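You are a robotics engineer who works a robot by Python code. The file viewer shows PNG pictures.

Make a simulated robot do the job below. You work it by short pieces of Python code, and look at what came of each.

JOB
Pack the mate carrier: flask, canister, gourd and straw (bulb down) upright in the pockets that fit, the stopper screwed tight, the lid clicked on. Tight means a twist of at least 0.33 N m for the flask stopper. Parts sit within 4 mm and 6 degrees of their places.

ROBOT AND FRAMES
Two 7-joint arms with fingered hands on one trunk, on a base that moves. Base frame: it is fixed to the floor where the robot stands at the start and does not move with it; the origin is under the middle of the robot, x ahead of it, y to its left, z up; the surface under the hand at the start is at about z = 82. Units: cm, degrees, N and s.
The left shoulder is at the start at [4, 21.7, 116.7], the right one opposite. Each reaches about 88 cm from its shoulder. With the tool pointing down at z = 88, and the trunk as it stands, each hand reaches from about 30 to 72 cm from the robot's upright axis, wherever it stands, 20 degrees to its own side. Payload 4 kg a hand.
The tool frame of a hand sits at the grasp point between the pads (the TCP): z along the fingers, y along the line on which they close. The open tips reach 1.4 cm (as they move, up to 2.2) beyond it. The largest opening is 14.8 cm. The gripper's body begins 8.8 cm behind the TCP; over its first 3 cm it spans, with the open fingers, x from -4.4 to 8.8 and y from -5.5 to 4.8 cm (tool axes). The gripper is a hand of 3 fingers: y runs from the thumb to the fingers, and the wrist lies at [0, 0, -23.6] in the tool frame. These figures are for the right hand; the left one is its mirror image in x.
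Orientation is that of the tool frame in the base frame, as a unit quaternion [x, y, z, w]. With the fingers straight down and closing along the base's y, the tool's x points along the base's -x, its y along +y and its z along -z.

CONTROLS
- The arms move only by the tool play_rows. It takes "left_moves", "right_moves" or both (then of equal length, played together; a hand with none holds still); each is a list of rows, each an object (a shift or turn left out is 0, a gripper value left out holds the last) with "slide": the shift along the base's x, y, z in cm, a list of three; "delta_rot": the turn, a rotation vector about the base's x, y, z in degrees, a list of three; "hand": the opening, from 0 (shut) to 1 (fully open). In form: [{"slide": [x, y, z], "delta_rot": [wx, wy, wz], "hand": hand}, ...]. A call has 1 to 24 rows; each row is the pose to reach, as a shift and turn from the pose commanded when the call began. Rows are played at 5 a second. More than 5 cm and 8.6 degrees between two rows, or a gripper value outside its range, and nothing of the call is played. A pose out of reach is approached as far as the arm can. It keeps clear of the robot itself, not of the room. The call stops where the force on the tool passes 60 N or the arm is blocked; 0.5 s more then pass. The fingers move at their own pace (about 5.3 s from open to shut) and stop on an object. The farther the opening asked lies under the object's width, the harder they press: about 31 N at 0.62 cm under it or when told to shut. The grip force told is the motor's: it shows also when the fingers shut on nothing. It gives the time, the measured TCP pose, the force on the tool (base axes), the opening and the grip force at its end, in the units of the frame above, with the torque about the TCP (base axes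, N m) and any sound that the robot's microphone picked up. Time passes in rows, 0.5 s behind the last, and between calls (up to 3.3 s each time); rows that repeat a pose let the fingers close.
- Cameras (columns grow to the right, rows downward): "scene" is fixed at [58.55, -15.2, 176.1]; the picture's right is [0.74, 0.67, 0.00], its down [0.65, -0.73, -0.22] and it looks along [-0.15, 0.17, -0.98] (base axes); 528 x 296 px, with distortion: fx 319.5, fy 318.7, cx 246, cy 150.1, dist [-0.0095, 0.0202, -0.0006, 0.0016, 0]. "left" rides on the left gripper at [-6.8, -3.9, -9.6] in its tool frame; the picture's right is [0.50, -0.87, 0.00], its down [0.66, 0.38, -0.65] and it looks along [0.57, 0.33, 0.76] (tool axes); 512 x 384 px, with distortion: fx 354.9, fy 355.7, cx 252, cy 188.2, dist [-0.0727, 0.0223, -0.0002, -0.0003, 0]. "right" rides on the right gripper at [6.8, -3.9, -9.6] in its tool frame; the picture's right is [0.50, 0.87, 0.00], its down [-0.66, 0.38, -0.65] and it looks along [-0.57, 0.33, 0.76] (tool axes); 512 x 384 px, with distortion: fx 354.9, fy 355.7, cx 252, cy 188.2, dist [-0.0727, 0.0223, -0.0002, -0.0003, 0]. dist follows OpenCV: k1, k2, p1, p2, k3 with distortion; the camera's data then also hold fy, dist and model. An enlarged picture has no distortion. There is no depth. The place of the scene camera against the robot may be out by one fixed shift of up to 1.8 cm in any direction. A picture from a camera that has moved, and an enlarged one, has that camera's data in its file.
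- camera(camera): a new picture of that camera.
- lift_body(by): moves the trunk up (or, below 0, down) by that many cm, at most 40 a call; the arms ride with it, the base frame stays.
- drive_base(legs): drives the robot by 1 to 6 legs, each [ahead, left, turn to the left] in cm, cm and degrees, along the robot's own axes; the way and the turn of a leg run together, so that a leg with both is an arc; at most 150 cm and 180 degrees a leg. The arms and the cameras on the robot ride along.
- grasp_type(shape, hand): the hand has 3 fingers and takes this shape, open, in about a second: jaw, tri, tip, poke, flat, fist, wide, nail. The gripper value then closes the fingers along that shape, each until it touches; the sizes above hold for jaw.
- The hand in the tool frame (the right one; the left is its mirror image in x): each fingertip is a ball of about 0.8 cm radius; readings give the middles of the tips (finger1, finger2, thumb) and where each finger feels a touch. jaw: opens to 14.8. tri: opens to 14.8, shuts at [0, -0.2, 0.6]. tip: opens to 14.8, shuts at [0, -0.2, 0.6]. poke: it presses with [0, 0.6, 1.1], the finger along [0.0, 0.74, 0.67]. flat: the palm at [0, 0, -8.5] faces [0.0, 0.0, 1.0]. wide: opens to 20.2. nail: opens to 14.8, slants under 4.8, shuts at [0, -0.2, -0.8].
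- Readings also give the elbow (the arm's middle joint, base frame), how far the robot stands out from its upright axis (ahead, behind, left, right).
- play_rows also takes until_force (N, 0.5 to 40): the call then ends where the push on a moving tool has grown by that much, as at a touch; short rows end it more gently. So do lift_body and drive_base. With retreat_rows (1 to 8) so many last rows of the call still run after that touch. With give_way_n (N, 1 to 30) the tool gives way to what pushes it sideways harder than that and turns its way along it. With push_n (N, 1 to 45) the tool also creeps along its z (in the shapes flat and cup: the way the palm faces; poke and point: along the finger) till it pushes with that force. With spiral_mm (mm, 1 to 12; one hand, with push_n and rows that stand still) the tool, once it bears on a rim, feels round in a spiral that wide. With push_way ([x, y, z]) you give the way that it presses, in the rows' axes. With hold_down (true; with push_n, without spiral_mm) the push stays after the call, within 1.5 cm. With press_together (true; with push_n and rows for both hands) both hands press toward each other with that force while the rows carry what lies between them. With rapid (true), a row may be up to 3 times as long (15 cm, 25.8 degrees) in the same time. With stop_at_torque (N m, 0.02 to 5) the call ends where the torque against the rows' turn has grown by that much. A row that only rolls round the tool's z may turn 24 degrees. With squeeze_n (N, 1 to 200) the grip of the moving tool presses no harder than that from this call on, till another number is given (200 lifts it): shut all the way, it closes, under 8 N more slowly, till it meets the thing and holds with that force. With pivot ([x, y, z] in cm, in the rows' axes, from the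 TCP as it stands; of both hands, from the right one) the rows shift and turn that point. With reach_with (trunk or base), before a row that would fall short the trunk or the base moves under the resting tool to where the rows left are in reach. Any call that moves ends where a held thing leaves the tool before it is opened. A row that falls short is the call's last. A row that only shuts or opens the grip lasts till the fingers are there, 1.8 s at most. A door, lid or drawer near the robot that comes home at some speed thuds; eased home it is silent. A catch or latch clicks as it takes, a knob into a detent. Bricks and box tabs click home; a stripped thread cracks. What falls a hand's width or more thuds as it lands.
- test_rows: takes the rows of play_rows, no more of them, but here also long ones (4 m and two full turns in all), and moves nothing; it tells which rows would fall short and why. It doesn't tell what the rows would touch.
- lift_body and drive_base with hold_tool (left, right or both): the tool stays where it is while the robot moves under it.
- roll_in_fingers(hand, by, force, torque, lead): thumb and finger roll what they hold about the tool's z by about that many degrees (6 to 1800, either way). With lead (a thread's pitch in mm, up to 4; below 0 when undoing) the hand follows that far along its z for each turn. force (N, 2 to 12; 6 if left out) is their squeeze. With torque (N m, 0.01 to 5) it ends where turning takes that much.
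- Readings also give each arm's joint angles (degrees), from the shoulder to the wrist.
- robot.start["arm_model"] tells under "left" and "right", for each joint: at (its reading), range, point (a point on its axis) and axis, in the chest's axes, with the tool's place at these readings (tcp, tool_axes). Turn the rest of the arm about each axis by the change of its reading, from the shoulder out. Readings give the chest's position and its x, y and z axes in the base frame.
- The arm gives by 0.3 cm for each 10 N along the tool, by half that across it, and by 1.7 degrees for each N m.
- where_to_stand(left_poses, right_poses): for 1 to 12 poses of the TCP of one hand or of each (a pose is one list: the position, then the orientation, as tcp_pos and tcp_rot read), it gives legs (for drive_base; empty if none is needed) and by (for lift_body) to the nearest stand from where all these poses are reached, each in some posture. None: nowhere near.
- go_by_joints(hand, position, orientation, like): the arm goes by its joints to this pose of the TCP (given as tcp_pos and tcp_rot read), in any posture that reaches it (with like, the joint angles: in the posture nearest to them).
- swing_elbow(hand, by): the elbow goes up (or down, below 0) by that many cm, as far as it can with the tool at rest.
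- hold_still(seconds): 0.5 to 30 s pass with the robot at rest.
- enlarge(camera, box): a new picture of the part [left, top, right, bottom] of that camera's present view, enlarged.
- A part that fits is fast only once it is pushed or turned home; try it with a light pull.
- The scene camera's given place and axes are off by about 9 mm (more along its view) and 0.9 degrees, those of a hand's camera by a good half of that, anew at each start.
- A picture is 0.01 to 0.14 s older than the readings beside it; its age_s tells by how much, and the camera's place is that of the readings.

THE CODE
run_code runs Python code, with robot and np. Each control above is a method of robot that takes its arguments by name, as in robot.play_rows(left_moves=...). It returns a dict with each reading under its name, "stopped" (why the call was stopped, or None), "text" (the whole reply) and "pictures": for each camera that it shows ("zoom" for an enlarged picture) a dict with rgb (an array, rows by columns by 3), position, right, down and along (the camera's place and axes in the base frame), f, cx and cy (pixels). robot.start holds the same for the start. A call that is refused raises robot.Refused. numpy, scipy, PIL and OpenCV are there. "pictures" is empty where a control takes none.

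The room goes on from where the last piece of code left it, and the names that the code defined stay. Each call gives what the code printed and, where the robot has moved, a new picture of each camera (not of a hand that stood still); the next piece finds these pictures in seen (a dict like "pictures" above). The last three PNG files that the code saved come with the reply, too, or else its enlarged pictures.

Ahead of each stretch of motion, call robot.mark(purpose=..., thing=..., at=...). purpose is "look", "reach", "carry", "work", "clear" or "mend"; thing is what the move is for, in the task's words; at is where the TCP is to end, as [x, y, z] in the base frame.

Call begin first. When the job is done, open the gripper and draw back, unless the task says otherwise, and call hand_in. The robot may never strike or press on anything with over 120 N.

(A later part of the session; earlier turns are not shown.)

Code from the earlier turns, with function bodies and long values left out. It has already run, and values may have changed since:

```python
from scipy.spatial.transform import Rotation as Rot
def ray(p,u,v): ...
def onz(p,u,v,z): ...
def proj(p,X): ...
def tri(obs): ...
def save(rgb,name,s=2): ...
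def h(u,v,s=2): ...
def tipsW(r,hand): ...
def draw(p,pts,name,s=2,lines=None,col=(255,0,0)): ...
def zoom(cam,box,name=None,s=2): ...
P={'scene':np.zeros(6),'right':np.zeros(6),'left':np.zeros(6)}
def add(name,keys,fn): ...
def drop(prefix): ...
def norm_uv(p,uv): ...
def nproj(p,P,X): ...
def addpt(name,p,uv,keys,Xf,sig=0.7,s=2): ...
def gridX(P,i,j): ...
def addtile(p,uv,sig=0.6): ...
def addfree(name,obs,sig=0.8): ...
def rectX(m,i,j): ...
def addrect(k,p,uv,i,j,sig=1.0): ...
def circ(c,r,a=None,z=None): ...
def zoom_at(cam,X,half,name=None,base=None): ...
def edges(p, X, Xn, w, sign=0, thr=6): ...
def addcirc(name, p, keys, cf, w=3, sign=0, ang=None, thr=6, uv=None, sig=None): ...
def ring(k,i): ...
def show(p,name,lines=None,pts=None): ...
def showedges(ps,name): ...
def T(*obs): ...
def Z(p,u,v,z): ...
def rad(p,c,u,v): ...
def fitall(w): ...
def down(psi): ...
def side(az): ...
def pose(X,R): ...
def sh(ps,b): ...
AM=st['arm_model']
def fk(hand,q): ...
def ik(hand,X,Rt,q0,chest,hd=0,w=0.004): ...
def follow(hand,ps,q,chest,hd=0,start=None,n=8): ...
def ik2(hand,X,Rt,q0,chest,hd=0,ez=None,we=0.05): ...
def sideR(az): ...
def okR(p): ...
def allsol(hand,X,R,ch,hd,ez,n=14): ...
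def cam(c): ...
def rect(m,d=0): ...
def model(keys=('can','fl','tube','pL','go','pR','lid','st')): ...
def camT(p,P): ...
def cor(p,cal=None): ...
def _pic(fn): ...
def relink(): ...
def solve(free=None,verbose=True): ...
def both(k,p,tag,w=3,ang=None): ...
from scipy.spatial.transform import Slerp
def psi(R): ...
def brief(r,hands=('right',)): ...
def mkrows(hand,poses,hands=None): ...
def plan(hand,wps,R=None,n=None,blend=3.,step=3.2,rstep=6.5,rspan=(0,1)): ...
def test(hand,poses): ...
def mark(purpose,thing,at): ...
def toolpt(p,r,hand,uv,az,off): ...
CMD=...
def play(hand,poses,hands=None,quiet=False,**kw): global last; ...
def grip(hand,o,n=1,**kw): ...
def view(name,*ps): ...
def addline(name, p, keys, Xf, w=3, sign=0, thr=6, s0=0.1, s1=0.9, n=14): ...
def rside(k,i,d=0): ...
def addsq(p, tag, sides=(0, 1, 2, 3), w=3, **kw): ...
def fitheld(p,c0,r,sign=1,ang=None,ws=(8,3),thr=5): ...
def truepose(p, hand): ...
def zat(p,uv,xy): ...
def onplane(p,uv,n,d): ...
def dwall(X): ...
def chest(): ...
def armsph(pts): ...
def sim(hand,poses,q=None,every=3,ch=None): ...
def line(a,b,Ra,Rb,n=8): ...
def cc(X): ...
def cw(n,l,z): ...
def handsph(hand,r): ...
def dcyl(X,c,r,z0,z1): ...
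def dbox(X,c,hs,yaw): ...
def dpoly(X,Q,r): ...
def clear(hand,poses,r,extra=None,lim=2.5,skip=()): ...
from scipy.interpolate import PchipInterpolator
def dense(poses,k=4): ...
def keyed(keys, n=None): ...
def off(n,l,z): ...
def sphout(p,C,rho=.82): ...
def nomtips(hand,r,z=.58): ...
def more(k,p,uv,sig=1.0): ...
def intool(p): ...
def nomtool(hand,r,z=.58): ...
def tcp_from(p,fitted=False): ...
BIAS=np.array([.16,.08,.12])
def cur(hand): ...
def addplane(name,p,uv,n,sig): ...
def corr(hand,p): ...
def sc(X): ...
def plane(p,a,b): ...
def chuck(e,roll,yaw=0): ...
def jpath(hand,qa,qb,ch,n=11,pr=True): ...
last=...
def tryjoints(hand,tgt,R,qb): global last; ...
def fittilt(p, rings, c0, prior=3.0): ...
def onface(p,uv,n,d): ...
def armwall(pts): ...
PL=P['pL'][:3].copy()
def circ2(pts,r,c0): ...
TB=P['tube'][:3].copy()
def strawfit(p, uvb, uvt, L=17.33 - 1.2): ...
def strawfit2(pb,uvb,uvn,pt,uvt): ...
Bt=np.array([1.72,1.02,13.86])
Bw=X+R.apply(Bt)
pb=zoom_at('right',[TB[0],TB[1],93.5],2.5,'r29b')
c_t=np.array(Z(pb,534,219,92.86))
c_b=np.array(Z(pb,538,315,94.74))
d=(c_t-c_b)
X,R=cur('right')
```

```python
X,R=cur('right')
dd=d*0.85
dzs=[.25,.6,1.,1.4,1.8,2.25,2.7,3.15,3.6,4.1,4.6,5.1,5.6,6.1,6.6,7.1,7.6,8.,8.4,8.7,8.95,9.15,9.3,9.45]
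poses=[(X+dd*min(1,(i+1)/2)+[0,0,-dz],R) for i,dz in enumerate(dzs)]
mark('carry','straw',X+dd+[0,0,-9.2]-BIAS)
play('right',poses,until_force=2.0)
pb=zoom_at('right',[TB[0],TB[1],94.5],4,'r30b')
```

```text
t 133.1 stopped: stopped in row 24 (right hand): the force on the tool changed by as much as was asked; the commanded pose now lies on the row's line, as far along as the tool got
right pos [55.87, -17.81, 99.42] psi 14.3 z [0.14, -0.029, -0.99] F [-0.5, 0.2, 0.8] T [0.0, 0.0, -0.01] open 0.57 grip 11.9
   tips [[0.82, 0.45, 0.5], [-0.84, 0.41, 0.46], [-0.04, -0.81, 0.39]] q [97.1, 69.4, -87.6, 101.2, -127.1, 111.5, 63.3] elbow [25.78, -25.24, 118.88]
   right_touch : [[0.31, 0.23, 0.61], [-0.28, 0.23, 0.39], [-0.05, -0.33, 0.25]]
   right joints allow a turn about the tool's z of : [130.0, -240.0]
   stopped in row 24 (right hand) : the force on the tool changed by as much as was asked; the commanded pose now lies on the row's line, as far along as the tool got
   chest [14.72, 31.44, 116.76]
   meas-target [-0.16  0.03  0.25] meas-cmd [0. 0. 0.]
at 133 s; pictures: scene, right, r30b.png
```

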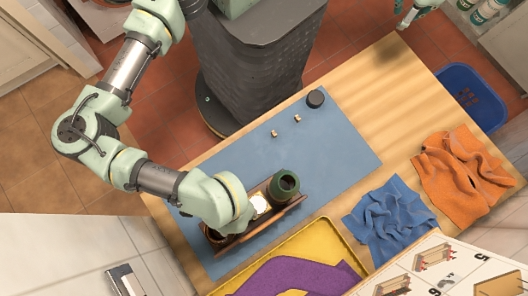

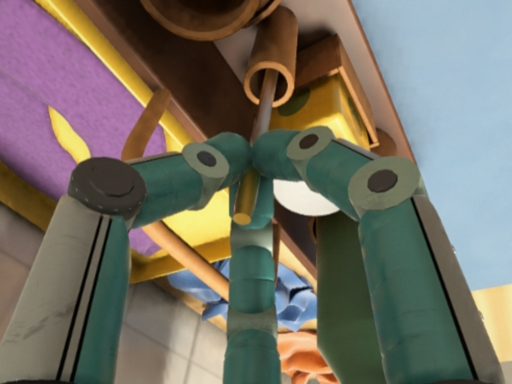

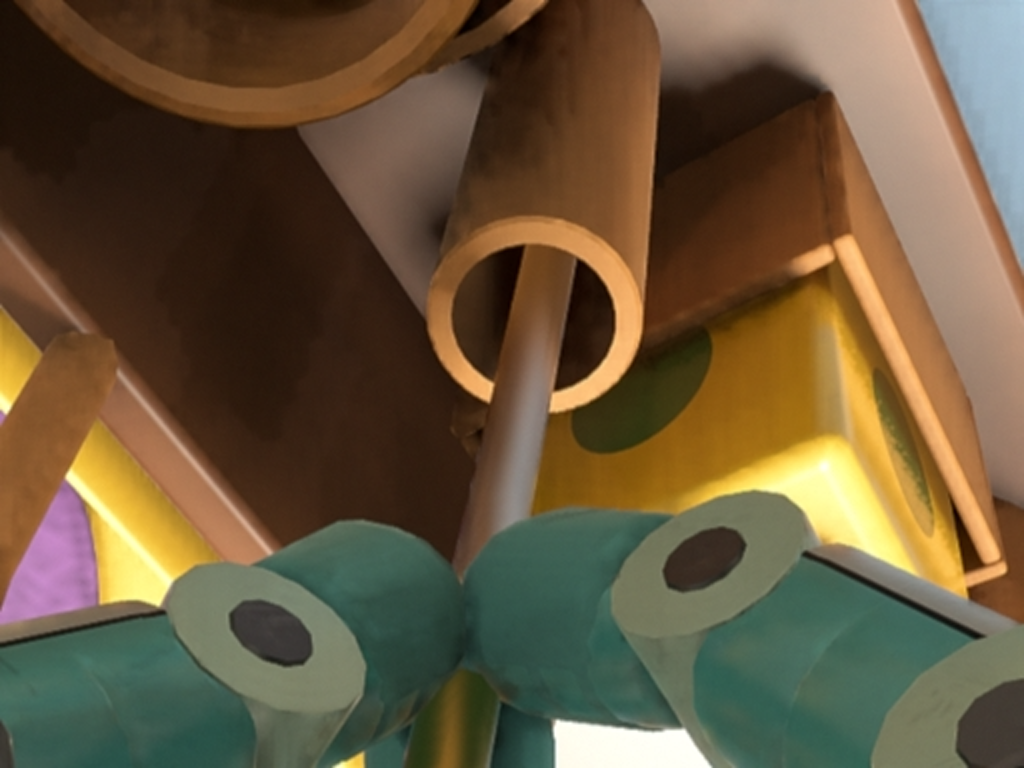

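```python
X,R=cur('right');ST=P['st'][:3].copy()
def path_to_stopper(ps,zh=91.5):
    K=np.array([[1,*X],[3,X[0],X[1],X[2]+2.2],[5,X[0]-.1,X[1]+.1,X[2]+5.6],[8,54.2,-12.5,108.6],[12,51.8,-1.,108.4],[16,50.2,11,104.5],[20,ST[0]+.1,ST[1]-2.5,97.2],[24,ST[0],ST[1],zh]])
    f=PchipInterpolator(K[:,0],K[:,1:]);sl=Slerp([0,1],Rot.concatenate([R,down(ps)]))
    v=np.r_[np.zeros(5),.35,.75,np.ones(15),.75,.35];u=np.cumsum(v)/v.sum()
    return [(f(i),sl(min(1,u[i-1]))) for i in range(1,25)]
poses=path_to_stopper(140)
ops=[2.2]*5+list(np.linspace(2.2,7.6,14))+[7.6]*5
print(max(np.linalg.norm(a[0]-b[0]) for a,b in zip(poses[:-1],poses[1:])),max(np.degrees((a[1]*b[1].inv()).magnitude()) for a,b in zip(poses[:-1],poses[1:])))
print(clear('right',dense(poses[:6]),1.9,skip=('straw',)),clear('right',dense(poses[5:]),3.5,lim=4,skip=('straw',)))
q1=sim('right',poses)
test('right',poses)
# return leg
ret=line([ST[0],ST[1],85.8],[ST[0]+1,ST[1]-4,100],down(140),down(180),5)+line([ST[0]+1,ST[1]-4,100],[56,5,110],down(180),down(220),5)+line([56,5,110],[PL[0],PL[1],108.5],down(220),down(250),5)
q2=sim('right',ret,q1)
q3=sim('right',[([PL[0],PL[1],106],down(a)) for a in np.arange(250,-80,-20)],q2)
```

```text
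3.4600853930350066 7.331405658296572
{'handle': (1.78, 0)} {'flask': (3.39, 21)}
2 [ 56.  -17.7 101.7] [  99.   68.  -87.   99. -128.  115.   61.] err 0.00 elbow [ 27. -25. 120.] wall 5.5
5 [ 55.6 -16.7 106.7] [ 105.   66.  -86.   98. -129.  124.   54.] err 0.00 elbow [ 27. -25. 122.] wall 6.1
8 [ 53.6 -10.1 108.6] [ 108.   64.  -86.  108. -125.  127.   46.] err 0.00 elbow [ 28. -24. 123.] wall 6.7
11 [ 51.8  -1.  108.4] [ 107.   57.  -82.  118. -119.  125.   43.] err 0.00 elbow [ 32. -22. 124.] wall 6.7
14 [ 50.5   8.2 105.8] [ 103.   45.  -80.  125. -116.  120.   42.] err 0.00 elbow [ 38. -18. 124.] wall 10.4
17 [ 49.8  16.7 101. ] [  98.   32.  -83.  127. -118.  114.   38.] err 0.00 elbow [ 45. -11. 122.] wall 16.8
20 [49.5 21.7 95.6] [  94.   23.  -90.  125. -121.  108.   25.] err 0.00 elbow [ 48.  -7. 119.] wall 21.5
23 [49.4 23.2 91.5] [  91.   19.  -95.  123. -124.  104.   13.] err 0.00 elbow [ 49.  -5. 117.] wall 23.5
min wall 5.4
every row is in reach
right fingertips at the last pose, as now bent (base frame): [[49.7, 22.3, 91.0], [48.5, 23.3, 91.0], [49.9, 23.7, 91.1]]
2 [50.  20.8 94.3] [  97.   23.  -96.  123. -118.  101.  -14.] err 0.00 elbow [ 48.  -7. 121.] wall 21.2
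5 [ 51.5  16.4 102. ] [ 108.   30.  -95.  120. -107.  104.  -50.] err 0.00 elbow [ 44. -11. 127.] wall 18.0
8 [ 54.9   7.8 108. ] [ 118.   39. -101.  110. -102.  109.  -97.] err 0.00 elbow [ 39. -15. 131.] wall 13.3
11 [ 57.4   1.1 109.4] [ 122.   44. -107.  101. -103.  111. -132.] err 0.00 elbow [ 36. -17. 131.] wall 11.2
14 [ 59.5  -4.7 108.5] [ 122.   46. -113.   93. -104.  111. -161.] err 0.00 elbow [ 35. -18. 131.] wall 10.1
min wall 10.1
2 [ 59.5  -4.7 106. ] [ 118.   48. -109.   95. -107.  110. -119.] err 0.00 elbow [ 35. -19. 128.] wall 9.4
5 [ 59.5  -4.7 106. ] [ 114.   48. -104.   95. -111.  114.  -61.] err 0.00 elbow [ 36. -19. 127.] wall 9.1
8 [ 59.5  -4.7 106. ] [ 110.   49.  -98.   95. -116.  119.   -2.] err 0.00 elbow [ 36. -19. 126.] wall 8.8
11 [ 59.5  -4.7 106. ] [ 105.   49.  -90.   95. -123.  126.   55.] err 0.00 elbow [ 36. -19. 124.] wall 8.7
14 [ 59.5  -4.7 106. ] [  99.   49.  -81.   95. -132.  134.  110.] err 0.00 elbow [ 37. -19. 122.] wall 8.7
16 [ 59.5  -4.7 106. ] [  95.   48.  -74.   95. -139.  141.  146.] err 0.00 elbow [ 38. -19. 120.] wall 8.9
min wall 8.7
at 133 s; pictures: scene
```

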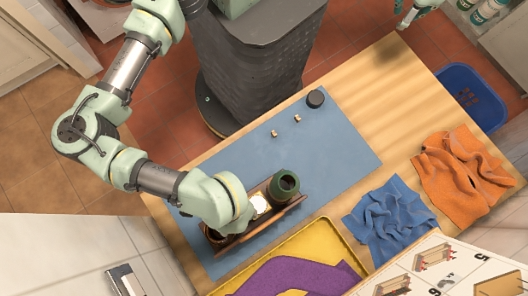

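```python
poses=path_to_stopper(135)
mark('clear','straw',poses[4][0]-BIAS)
play('right',poses[:5],ops[:5])
if not last['stopped']:
    mark('reach','stopper',np.array([ST[0],ST[1],85.7])-BIAS)
    play('right',poses[5:],ops[5:])
    pr=zoom_at('right',ST,6,'r31')
    ps=zoom_at('scene',[TB[0],TB[1],96],6,'s31')
```

```text
t 135.6 stopped: None
right pos [55.88, -17.68, 104.87] psi 14.3 z [0.142, -0.029, -0.989] F [0.0, -0.3, -1.5] T [0.01, 0.01, 0.01] open 2.23 grip 0.0
   tips [[1.68, 0.94, 0.59], [-1.61, 0.88, 0.51], [0.0, -1.87, 0.69]] q [104.7, 67.9, -88.0, 98.8, -128.3, 120.8, 57.5] elbow [26.53, -25.09, 121.32]
   right joints allow a turn about the tool's z of : [140.0, -240.0]
   chest [14.7, 31.46, 116.76]
   meas-target [ 0.11  0.03 -0.15] meas-cmd [ 0.11  0.03 -0.15]
t 140.6 stopped: None
right pos [49.29, 23.08, 91.61] psi 135.0 z [0.002, 0.004, -1.0] F [-0.1, -0.8, 0.3] T [-0.02, 0.03, 0.01] open 7.48 grip 0.0
   tips [[3.84, 2.33, 0.59], [-3.93, 2.31, 0.66], [-0.04, -4.49, 0.65]] q [91.9, 19.7, -95.0, 124.3, -123.6, 103.0, 19.3] elbow [48.89, -4.61, 117.59]
   right joints allow a turn about the tool's z of : [180.0, -200.0]
   chest [14.76, 31.71, 116.74]
   meas-target [ 0.04 -0.06  0.23] meas-cmd [ 0.15 -0.03  0.08]
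at 141 s; pictures: scene, right, r31.png, s31.png
```

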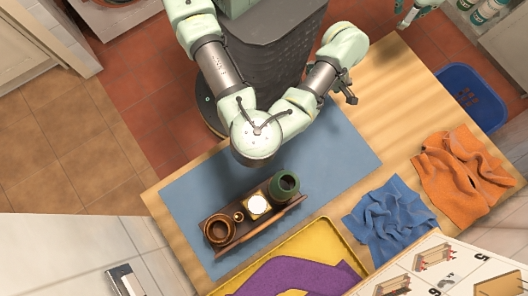

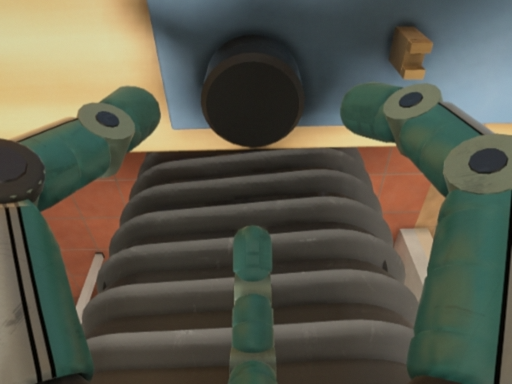

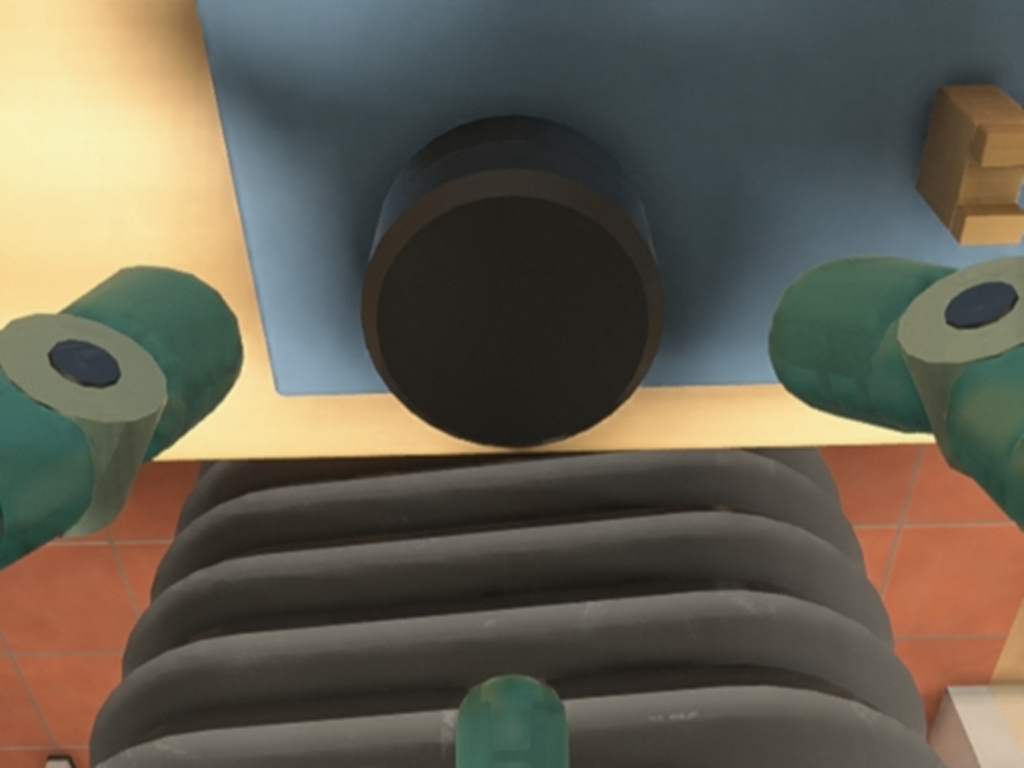

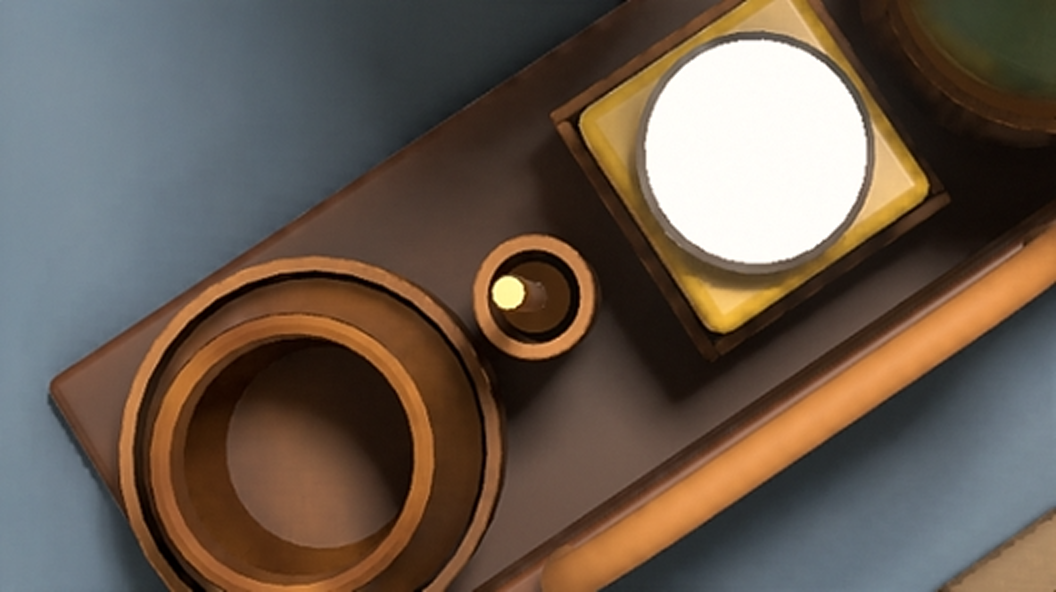

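```python
print('straw top',np.array(Z(ps,508,293,101.6)),'bulb',np.array(Z(ps,538,298,85.55)),'tube',np.array(Z(ps,535,297,92.84)))
uv=[(513,196),(378,305),(649,312),(420,228),(607,228),(400,385),(626,385),(513,440)]
ro=[(513,169),(362,300),(664,305),(513,448)]
c=np.array(Z(pr,513.5,319,86.31));print(c)
show(pr,'r31m',[circ(ST,2.3),circ([ST[0],ST[1],86.0],2.6),circ([ST[0],ST[1],83.27],2.6)])
print(corr('right',pr),cur('right')[0],CMD['right'])
pf=zoom_at('scene',[PL[0],PL[1],100],5,'s31f')
```

```text
straw top [ 55.93 -17.7  101.6 ] bulb [ 56.01 -17.69  85.55] tube [ 56.13 -17.57  92.84]
[49.51 23.17 86.31]
[0.06 0.07 0.15] [49.45 23.16 91.73] [49.3  23.19 91.65]
at 141 s; pictures: r31m.png, s31f.png
```

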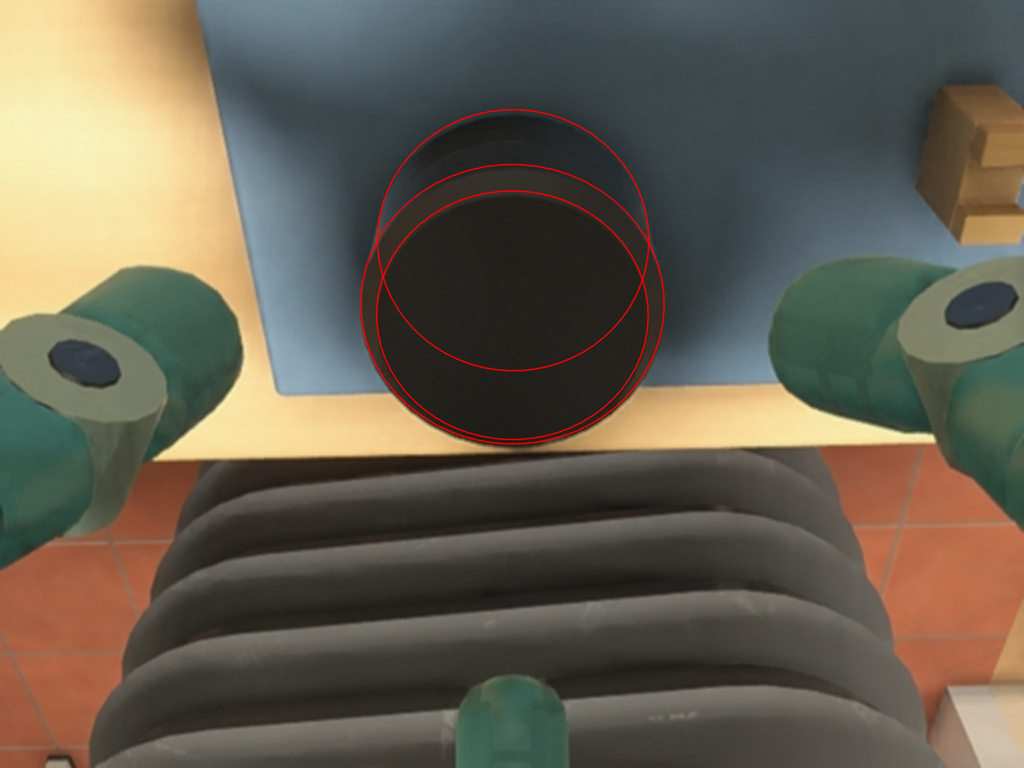

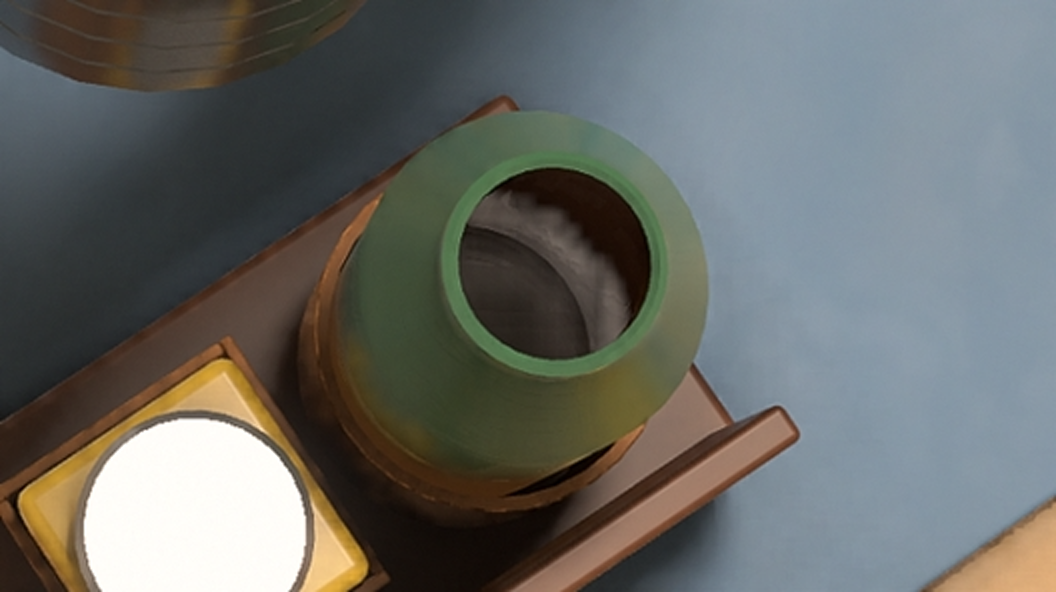

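```python
tg=np.array([49.33,23.18,85.55])
poses=plan('right',[tg],down(135),n=6)
play('right',poses,[7.5,7.3,7.0,6.8,6.6,6.4],squeeze_n=200)
if not last['stopped']:
    grip('right',4.0,n=3)
    pr=zoom_at('right',ST,4.5,'r32')
```

```text
t 142.4 stopped: None
right pos [49.17, 23.14, 85.39] psi 135.1 z [0.002, 0.004, -1.0] F [0.0, -0.1, 0.3] T [0.01, 0.03, 0.02] open 6.38 grip 0.0
   tips [[3.48, 2.01, 0.58], [-3.42, 2.02, 0.61], [-0.01, -4.05, 0.62]] q [85.4, 19.2, -100.4, 122.9, -130.9, 98.9, 21.3] elbow [48.72, -4.48, 113.46]
   right joints allow a turn about the tool's z of : [180.0, -210.0]
   chest [14.76, 31.71, 116.74]
   meas-target [ 0.    0.04 -0.04] meas-cmd [0.15 0.01 0.04]
t 143.7 stopped: None
right pos [49.17, 23.12, 85.37] psi 135.0 z [0.002, 0.004, -1.0] F [-0.3, -0.7, -0.8] T [0.01, 0.01, -0.02] open 4.8 grip 31.0
   tips [[2.64, 1.7, 0.47], [-2.59, 1.55, 0.55], [0.03, -2.91, 0.46]] q [85.4, 19.2, -100.4, 122.9, -130.9, 98.9, 21.3] elbow [48.72, -4.48, 113.46]
   left_mean force : [0.2, -0.08, -0.13]
   right_mean force : [0.22, 0.02, 0.04]
   right_touch : [[2.24, 1.45, 0.63], [-2.29, 1.37, 0.53], [-0.01, -2.55, 0.46]]
   right joints allow a turn about the tool's z of : [180.0, -210.0]
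   chest [14.76, 31.71, 116.74]
   meas-target [ 0.   -0.02 -0.02] meas-cmd [ 0.15 -0.01  0.02]
at 144 s; pictures: scene, right, r32.png
```

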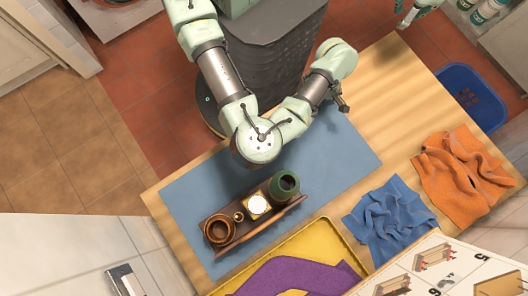

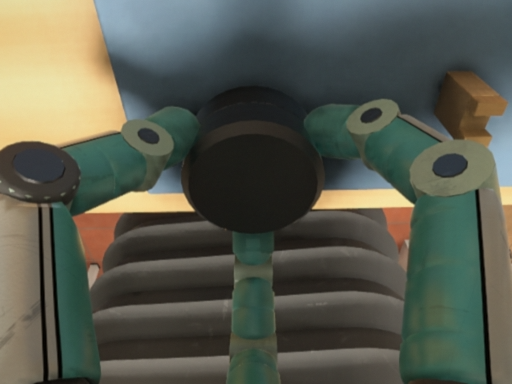

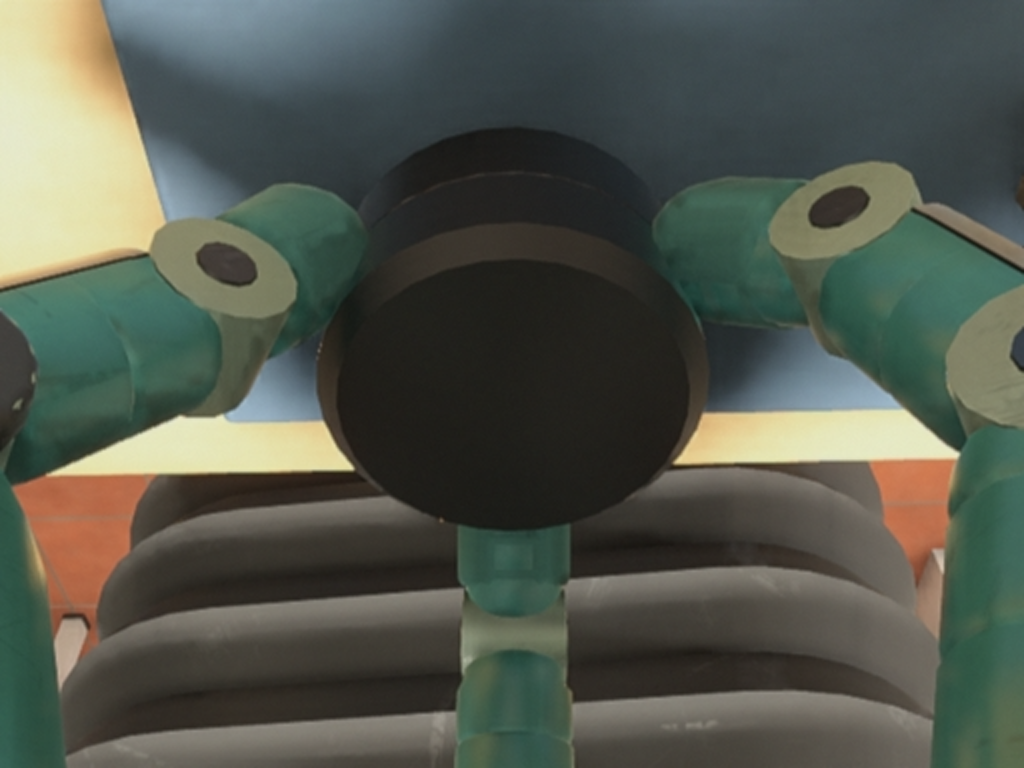

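```python
print(AM['left']['range'])
Xl,Rl=cur('left');ql=np.array(last['left_joint angles'],float);c,hd=chest()
print(Xl,ql,c,hd)
def sideR(az,roll,pitch=0):
    R=side(az)*Rot.from_euler('z',roll,degrees=True)
    a=np.radians(az);return Rot.from_rotvec(np.array([-np.sin(a),np.cos(a),0])*pitch,degrees=True)*R
for az in (-50,-65,-80,-95):
    for roll in (0,60,120,180,-120,-60):
        Rt=sideR(az,roll);z=Rt.apply([0,0,1]);G=np.array([PL[0],PL[1],96.5]);pre=G-10*z
        ps_=line(Xl,pre,Rl,Rt,14)+line(pre,G,Rt,Rt,3);q=ql.copy();me=0;mj=0
        for X_,R_ in ps_:
            qn,e,pts=ik('left',X_,R_,q,c,hd);me=max(me,e);mj=max(mj,abs(qn-q).max());q=qn
        print(az,roll,'turn %.0f'%np.degrees((Rt*Rl.inv()).magnitude()),'maxerr %.2f'%me,'enderr %.2f'%e,'step %.0f'%mj,q.round(0),'elbow',pts[3].round(0),'cam',Rt.apply([-6.8,-3.9,0]).round(1))
```

```text
[[-66.0, 170.0], [-23.0, 147.0], [-147.0, 147.0], [2.0, 144.0], [-164.0, 164.0], [-164.0, 164.0], [-172.0, 172.0]]
[ 53.7   47.75 102.94] [ 116.9   50.5 -102.6  129.8 -103.8  103.1 -141.3] [ 14.76  31.71 116.74] -8.157651516297062
-50 0 turn 101 maxerr 7.36 enderr 4.73 step 44 [  13.  -22.  -37.   88. -163.   23. -126.] elbow [29. 36. 85.] cam [-3.  -2.5  6.8]
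-50 60 turn 90 maxerr 16.84 enderr 14.94 step 34 [ 111.  -22. -122.   86. -163.   55.  -49.] elbow [ 50.  32. 127.] cam [-6. -5.  0.]
-50 120 turn 107 maxerr 16.84 enderr 14.94 step 27 [ 111.  -22. -122.   86. -163.   55. -109.] elbow [ 50.  32. 127.] cam [-3.  -2.5 -6.8]
-50 180 turn 143 maxerr 16.84 enderr 14.94 step 16 [ 111.  -22. -122.   86. -163.   55. -169.] elbow [ 50.  32. 127.] cam [ 3.   2.5 -6.8]
-50 -120 turn 175 maxerr 4.73 enderr 4.73 step 42 [  13.  -22.  -37.   88. -163.   23.   -6.] elbow [29. 36. 85.] cam [ 6.  5. -0.]
-50 -60 turn 134 maxerr 4.73 enderr 4.73 step 27 [  13.  -22.  -37.   88. -163.   23.  -66.] elbow [29. 36. 85.] cam [3.  2.5 6.8]
-65 0 turn 96 maxerr 1.53 enderr 0.00 step 28 [  18.  -22.  -36.   90. -160.   39. -132.] elbow [32. 35. 86.] cam [-3.5 -1.6  6.8]
-65 60 turn 92 maxerr 4.73 enderr 0.65 step 26 [  25.  -15.  -45.   89. -163.   31. -171.] elbow [36. 39. 86.] cam [-7.1 -3.3  0. ]
-65 120 turn 115 maxerr 9.70 enderr 7.79 step 36 [  57.   -0.  -78.   79. -163.   10. -171.] elbow [52. 45. 98.] cam [-3.6 -1.7 -6.8]
-65 180 turn 153 maxerr 18.59 enderr 15.62 step 35 [ 103.  -16. -119.   78. -163.   27. -171.] elbow [ 53.  36. 123.] cam [ 3.5  1.6 -6.8]
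-65 -120 turn 165 maxerr 0.02 enderr 0.00 step 34 [  18.  -22.  -36.   90. -160.   39.  -12.] elbow [32. 36. 86.] cam [ 7.1  3.3 -0. ]
-65 -60 turn 125 maxerr 0.02 enderr 0.00 step 25 [  19.  -22.  -37.   90. -161.   38.  -70.] elbow [32. 36. 86.] cam [3.6 1.7 6.8]
-80 0 turn 92 maxerr 0.00 enderr 0.00 step 8 [  49.   -0.  -71.   83. -143.   11.  -87.] elbow [49. 46. 94.] cam [-3.8 -0.7  6.8]
-80 60 turn 95 maxerr 0.00 enderr 0.00 step 12 [  52.    1.  -76.   83. -161.    9. -123.] elbow [50. 46. 95.] cam [-7.7 -1.4  0. ]
-80 120 turn 124 maxerr 3.33 enderr 1.41 step 21 [  57.    1.  -81.   81. -163.    4. -171.] elbow [52. 46. 97.] cam [-3.9 -0.7 -6.8]
-80 180 turn 163 maxerr 15.90 enderr 13.60 step 45 [  84.   -9. -108.   54. -163.  -25. -171.] elbow [ 55.  39. 113.] cam [ 3.8  0.7 -6.8]
-80 -120 turn 154 maxerr 0.00 enderr 0.00 step 17 [ 61.   2. -89.  83. -40. -12. -42.] elbow [53. 46. 99.] cam [ 7.7  1.4 -0. ]
-80 -60 turn 116 maxerr 0.00 enderr 0.00 step 11 [  44.   -2.  -64.   83. -129.   17.  -49.] elbow [47. 45. 92.] cam [3.9 0.7 6.8]
-95 0 turn 90 maxerr 0.00 enderr 0.00 step 13 [  49.   -4.  -61.   70.  -76.   35. -170.] elbow [49. 44. 94.] cam [-3.9  0.3  6.8]
-95 60 turn 100 maxerr 0.01 enderr 0.00 step 21 [  76.   -2. -110.   70. -118.  -29. -117.] elbow [ 56.  44. 107.] cam [-7.8  0.7  0. ]
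-95 120 turn 133 maxerr 0.00 enderr 0.00 step 16 [  67.    0.  -92.   70. -163.  -21. -149.] elbow [ 54.  45. 102.] cam [-3.9  0.3 -6.8]
-95 180 turn 174 maxerr 10.72 enderr 8.18 step 41 [  69.  -22.  -89.   10. -163.  -76. -171.] elbow [ 49.  32. 105.] cam [ 3.9 -0.3 -6.8]
-95 -120 turn 144 maxerr 0.00 enderr 0.00 step 11 [ 57.  -1. -76.  70. -45.  24. -63.] elbow [52. 45. 98.] cam [ 7.8 -0.7 -0. ]
-95 -60 turn 108 maxerr 0.00 enderr 0.00 step 6 [  52.   -3.  -66.   70.  -66.   30. -113.] elbow [50. 44. 95.] cam [ 3.9 -0.3  6.8]
at 144 s; pictures: none, as the robot has not moved
```

```python
rim_s=np.array(Z(pf,555,263.5,104.6));print('rim by scene',rim_s,'PL',PL)
Xr,Rr=cur('right');Xl,Rl=cur('left')
pr_=keyed([(0,*Xr,135),(1,Xr[0],Xr[1],Xr[2]+.8,135),(3,Xr[0]+.05,Xr[1]-.2,90,139),(8,50.7,19,101.5,168),(13,54,10.5,110,198),(18,57.6,.6,112.8,228),(22,59.3,-4.2,112.2,243),(24,PL[0],PL[1],111.5,245)])
AZ=-90
for dl in (2.7,-2.7):
    Rg=sideR(AZ,-60+dl);print(dl,[Rg.apply([5.6*np.cos(a),5.6*np.sin(a),.55]).round(2) for a in np.radians([30,150,270])])
```

```text
rim by scene [ 59.36  -4.55 104.6 ] PL [59.47 -4.65 92.34]
2.7 [array([-2.57, -0.55, -4.98]), array([ 5.59, -0.55,  0.26]), array([-3.03, -0.55,  4.71])]
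-2.7 [array([-3.03, -0.55, -4.71]), array([ 5.59, -0.55, -0.26]), array([-2.57, -0.55,  4.98])]
at 144 s; pictures: none, as the robot has not moved
```

```python
Rg=sideR(AZ,-62.7);FLc=np.array([59.42,-4.6])
G=np.array([FLc[0]-1.55,FLc[1]+.5,95.3]);PRE=G+[0,8,0.3]
pl_=plan('left',[[56.5,24,100.],PRE],Rg,n=24,blend=10,rspan=(0.0,0.9))
opl=list(np.linspace(2.8,13.5,22))+[13.5]*2
for nm,pp in (('r',[cur('right')]+pr_),('l',[cur('left')]+pl_)):
    print(nm,max(np.linalg.norm(a[0]-b[0]) for a,b in zip(pp[:-1],pp[1:])),max(np.degrees((a[1]*b[1].inv()).magnitude()) for a,b in zip(pp[:-1],pp[1:])))
print(clear('right',dense(pr_),3.2,extra=np.array([[0,0,0,3.]]),lim=5,skip=('stopper','table')))
print(clear('left',dense(pl_),7.55,lim=5,skip=('stopper',)))
print(clear('left',line(PRE,G,Rg,Rg,16),7.55,lim=4,skip=('stopper',)),clear('left',[(G,Rg)],5.7,lim=4,skip=('stopper',)))
# hand to hand
Sr,Sl=handsph('right',3.2),handsph('left',7.55)
def hh(a,b,Sr=Sr,Sl=Sl):
    A=a[1].apply(Sr[:,:3])+a[0];B=b[1].apply(Sl[:,:3])+b[0];return (np.linalg.norm(A[:,None]-B[None],axis=2)-Sr[:,3][:,None]-Sl[:,3][None]).min()
print('hand-hand',np.round([hh(a,b) for a,b in zip(pr_,pl_)],1))
print('while screwing',np.round([hh((np.r_[FLc,105.3],down(a)),(G,Rg)) for a in range(0,360,20)],1))
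sim('right',pr_);sim('left',pl_+line(PRE,G,Rg,Rg,3))
print(robot.test_rows(left_moves=mkrows('left',pl_,opl),right_moves=mkrows('right',pr_))['text'])
```

```text
r 2.686944404166123 6.7740013930810425
l 2.0134106317796503 5.613808501735041
{'straw': (2.88, 0), 'flask': (3.85, 91)}
{'back': (4.63, 91), 'base': (4.9, 91)}
{'back': (0.97, 15), 'pL': (0.97, 15), 'flask': (0.82, 15), 'base': (3.6, 15), 'sq': (2.96, 15), 'can': (3.66, 15)} {'handle': (3.58, 0), 'back': (1.05, 0), 'pL': (0.02, 0), 'sq': (2.94, 0), 'can': (3.37, 0), 'flask': (-0.13, 0)}
hand-hand [12.2 11.   9.3  7.9  7.   6.2  6.5  7.2  6.6  6.4  7.1  8.2  8.9  9.5
 10.2 11.  11.5 11.7 11.7 11.6 11.3 10.6  9.9  9.4]
while screwing [1.8 1.6 1.7 2.2 3.  2.2 1.8 1.6 1.7 2.2 3.  2.2 1.8 1.6 1.7 2.2 3.  2.2]
2 [49.4 23.  90. ] [  89.   20.  -96.  123. -126.  102.   14.] err 0.00 elbow [ 49.  -5. 116.] wall 23.4
5 [50.  21.1 97. ] [  99.   23.  -93.  123. -115.  104.   -6.] err 0.00 elbow [ 47.  -7. 122.] wall 21.4
8 [ 51.2  17.7 103.5] [ 108.   29.  -92.  120. -107.  107.  -36.] err 0.00 elbow [ 45.  -9. 127.] wall 19.1
11 [ 53.3  12.4 108.9] [ 116.   35.  -95.  113. -102.  111.  -69.] err 0.00 elbow [ 41. -13. 131.] wall 16.0
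14 [ 55.5   6.4 111.6] [ 122.   40. -101.  105. -102.  115. -103.] err 0.00 elbow [ 38. -15. 132.] wall 13.3
17 [ 57.6   0.6 112.8] [ 125.   43. -107.   97. -103.  117. -134.] err 0.00 elbow [ 36. -16. 133.] wall 11.9
20 [ 59.1  -3.5 112.4] [ 126.   45. -111.   91. -104.  116. -155.] err 0.00 elbow [ 35. -17. 132.] wall 11.2
23 [ 59.5  -4.7 111.5] [ 125.   45. -112.   90. -104.  115. -161.] err 0.00 elbow [ 35. -17. 132.] wall 10.9
min wall 10.9
2 [ 54.2  43.6 102.4] [ 110.   48.  -99.  123.  -97.   97. -136.] err 0.00 elbow [ 50.  74. 126.] wall 76.6
5 [ 54.9  37.6 101.7] [ 101.   46.  -93.  117.  -89.   87. -128.] err 0.00 elbow [ 52.  73. 122.] wall 74.9
8 [ 55.6  31.7 100.9] [  91.   43.  -88.  112.  -82.   75. -118.] err 0.00 elbow [ 53.  71. 118.] wall 73.0
11 [ 56.2  25.7 100.1] [  81.   40.  -83.  110.  -78.   60. -109.] err 0.00 elbow [ 54.  70. 113.] wall 70.4
14 [56.7 19.8 99. ] [ 71.  36. -79. 108. -75.  45. -99.] err 0.00 elbow [ 54.  67. 107.] wall 67.3
17 [57.2 13.9 97.8] [ 61.  29. -77. 105. -73.  28. -91.] err 0.00 elbow [ 53.  64. 101.] wall 63.4
20 [57.6  8.  96.5] [ 50.  20. -73.  99. -72.  14. -88.] err 0.00 elbow [50. 59. 95.] wall 58.8
23 [57.9  3.9 95.6] [ 50.  13. -73.  93. -72.  15. -91.] err 0.00 elbow [50. 54. 94.] wall 55.2
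26 [57.9 -4.1 95.3] [ 50.   1. -71.  79. -72.  17. -95.] err 0.00 elbow [49. 46. 94.] wall 47.6
min wall 47.6
every row is in reach
left fingertips at the last pose, as now bent (base frame): [[60.0, 3.1, 95.5], [56.6, 3.1, 93.7], [56.7, 3.1, 97.5]]
right fingertips at the last pose, as now bent (base frame): [[61.8, -3.1, 111.0], [59.6, -7.8, 111.0], [56.5, -3.5, 111.0]]
at 144 s; pictures: scene
```

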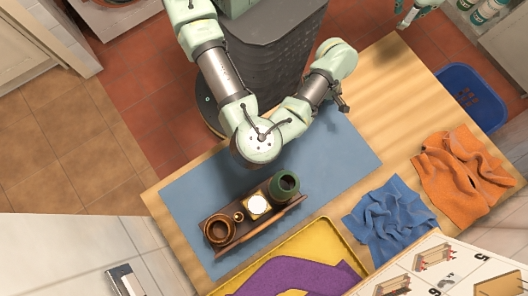

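```python
pz=zoom('scene',[350,0,528,140],'s33')
pl0=cam('left');save(pl0,'l33')
sc=cam('scene')
print(last['left_elbow'])
for X_ in ([54,70,113],[54,67,107],[53,64,101],[50,59,95],[50,54,94],[50,66,88],[58,72,95]): print(X_,proj(cor(sc),np.array(X_,float))[0].round(0))
for uv in ((470,20),(528,110),(500,40),(470,100)):
    print(uv,[np.round(Z(sc,2*uv[0],2*uv[1],z),0) for z in (0,40,82)])
```

```text
Traceback (most recent call last):
  File "code112", line 2, in <module>
    pl0=cam('left');save(pl0,'l33')
                    ~~~~^^^^^^^^^^^
  File "code2", line 34, in save
    Image.fromarray(cv2.resize(np.array(rgb,np.uint8),None,fx=s,fy=s,interpolation=cv2.INTER_CUBIC)).save(name+'.png')
                               ~~~~~~~~^^^^^^^^^^^^^^
TypeError: int() argument must be a string, a bytes-like object or a real number, not 'dict'
at 144 s; pictures: s33.png
```

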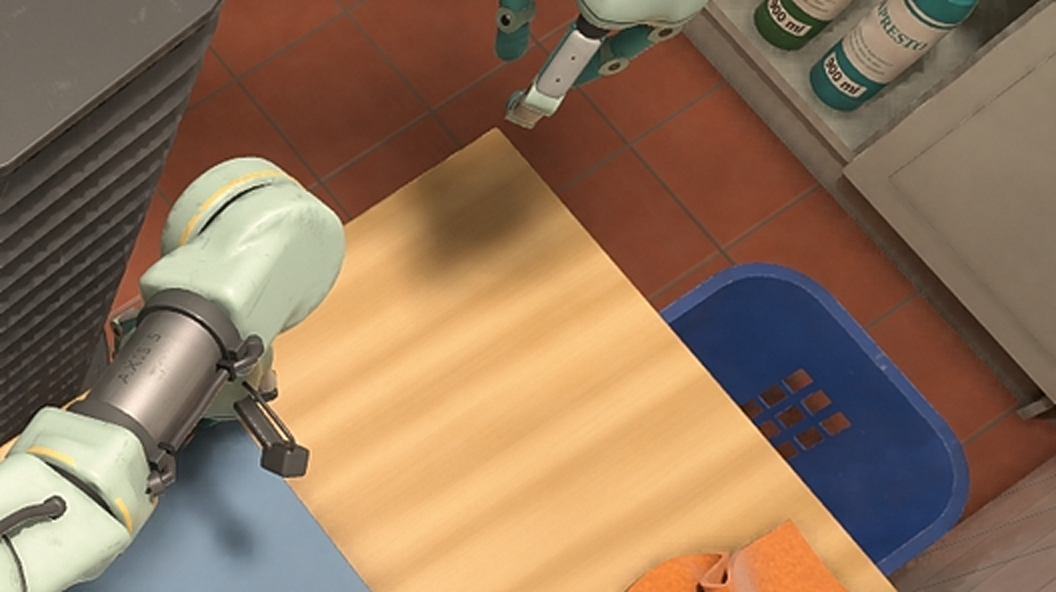

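```python
def play2(pl,pr,ol=None,orr=None,**kw):
    global last
    rl,rr=mkrows('left',pl,ol),mkrows('right',pr,orr)
    last=robot.play_rows(left_moves=rl,right_moves=rr,**kw)
    for hd,rw in (('left',rl),('right',rr)): CMD[hd]=CMD[hd]+rw[-1]['slide'] if not last['stopped'] else cur(hd)[0]
    brief(last,('left','right'));print('meas-target',cur('left')[0]-pl[-1][0],cur('right')[0]-pr[-1][0])
K=np.array([[0,*Xl],[4,53.9,44.8,102.6],[8,54.8,37.2,101.7],[14,56.5,23,99.8],[20,57.6,9,96.7],[23,57.85,4.6,95.7],[24,*PRE]])
f=PchipInterpolator(K[:,0],K[:,1:]);pl_=[(f(i+1),pl_[i][1]) for i in range(24)]
print('hand-hand',np.round([hh(a,b) for a,b in zip(pr_,pl_)],1).min())
t=robot.test_rows(left_moves=mkrows('left',pl_,opl),right_moves=mkrows('right',pr_))['text'];print(t)
if t.startswith('every row'):
    mark('carry','stopper',np.r_[FLc,105.6]-BIAS)
    play2(pl_,pr_,opl,None)
    pr=zoom_at('right',[FLc[0],FLc[1],106],5,'r34')
```

```text
hand-hand 8.3
every row is in reach
left fingertips at the last pose, as now bent (base frame): [[60.0, 3.1, 95.5], [56.6, 3.1, 93.7], [56.7, 3.1, 97.5]]
right fingertips at the last pose, as now bent (base frame): [[61.8, -3.1, 111.0], [59.6, -7.8, 111.0], [56.5, -3.5, 111.0]]
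t 149.9 stopped: None
left pos [57.76, 3.66, 95.6] psi -0.1 z [-0.001, -1.0, -0.003] F [0.7, -0.5, 0.3] T [0.0, 0.02, 0.0] open 13.43 grip 0.1
   tips [[-6.55, 3.87, 0.54], [6.58, 3.9, 0.64], [0.04, -7.59, 0.62]] q [52.1, 14.5, -75.8, 94.4, -71.3, 11.4, -87.9] elbow [50.94, 54.41, 95.01]
right pos [59.15, -4.77, 111.41] psi -115.0 z [0.003, 0.002, -1.0] F [-0.4, 0.7, -0.3] T [0.02, 0.0, 0.02] open 4.77 grip 31.1
   tips [[2.61, 1.49, 0.56], [-2.59, 1.46, 0.43], [0.03, -2.91, 0.46]] q [126.7, 46.0, -113.0, 92.4, -103.2, 114.3, -158.9] elbow [34.18, -17.69, 132.37]
   right_touch : [[2.23, 1.31, 0.63], [-2.33, 1.3, 0.45], [-0.08, -2.43, 0.5]]
   left joints allow a turn about the tool's z of : [90.0, -360.0]
   right joints allow a turn about the tool's z of : [360.0, -10.0]
   chest [14.89, 31.36, 116.78]
meas-target [ 0.05 -0.16  0.12] [-0.16 -0.04  0.03]
at 150 s; pictures: scene, right, left, r34.png
```

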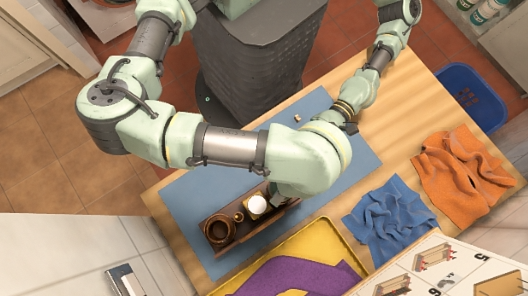

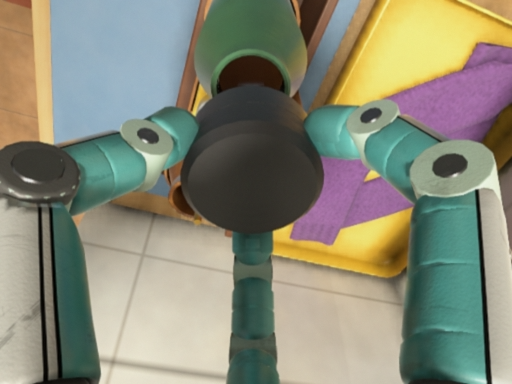

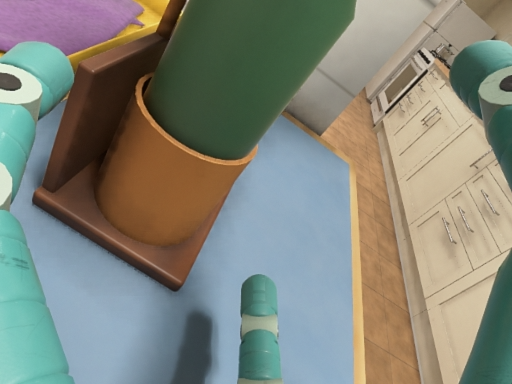

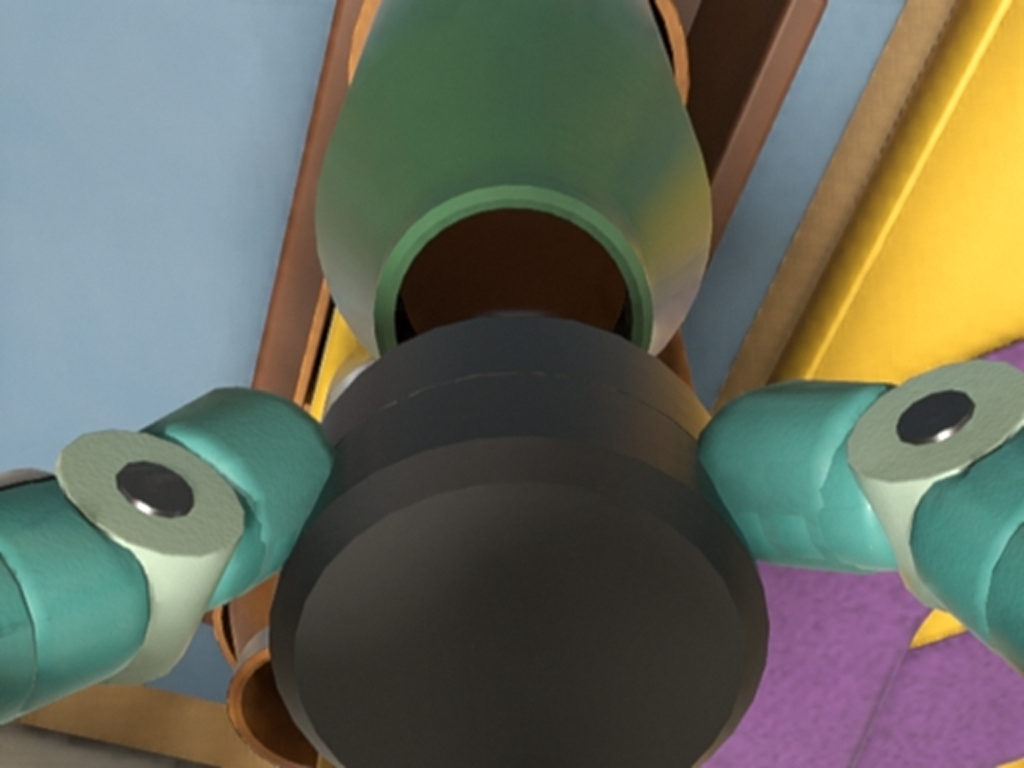

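```python
pl1=cam('left')
fl_lines=lambda c:[circ([c[0],c[1],z],3.38) for z in (93,95,97,99,101.4)]+[circ([c[0],c[1],104.6],2.1),circ([c[0],c[1],104.6],1.78)]
show(pl1,'l34m',fl_lines(FLc)[:5]+[circ(PL,3.83),circ([PL[0],PL[1],84.4],3.83)])
Xr,Rr=cur('right')
show(pr,'r34m',fl_lines(FLc)[4:]+[circ(PL,3.83),circ(Xr+[0,0,.82],2.3),circ(Xr+[0,0,.52],2.6),circ(Xr+[0,0,-2.22],2.6)])
print(corr('left',pl1),corr('right',pr))
```

```text
[ 0.03 -0.07  0.03] [ 0.14  0.09 -0.09]
at 150 s; pictures: l34m.png, r34m.png
```

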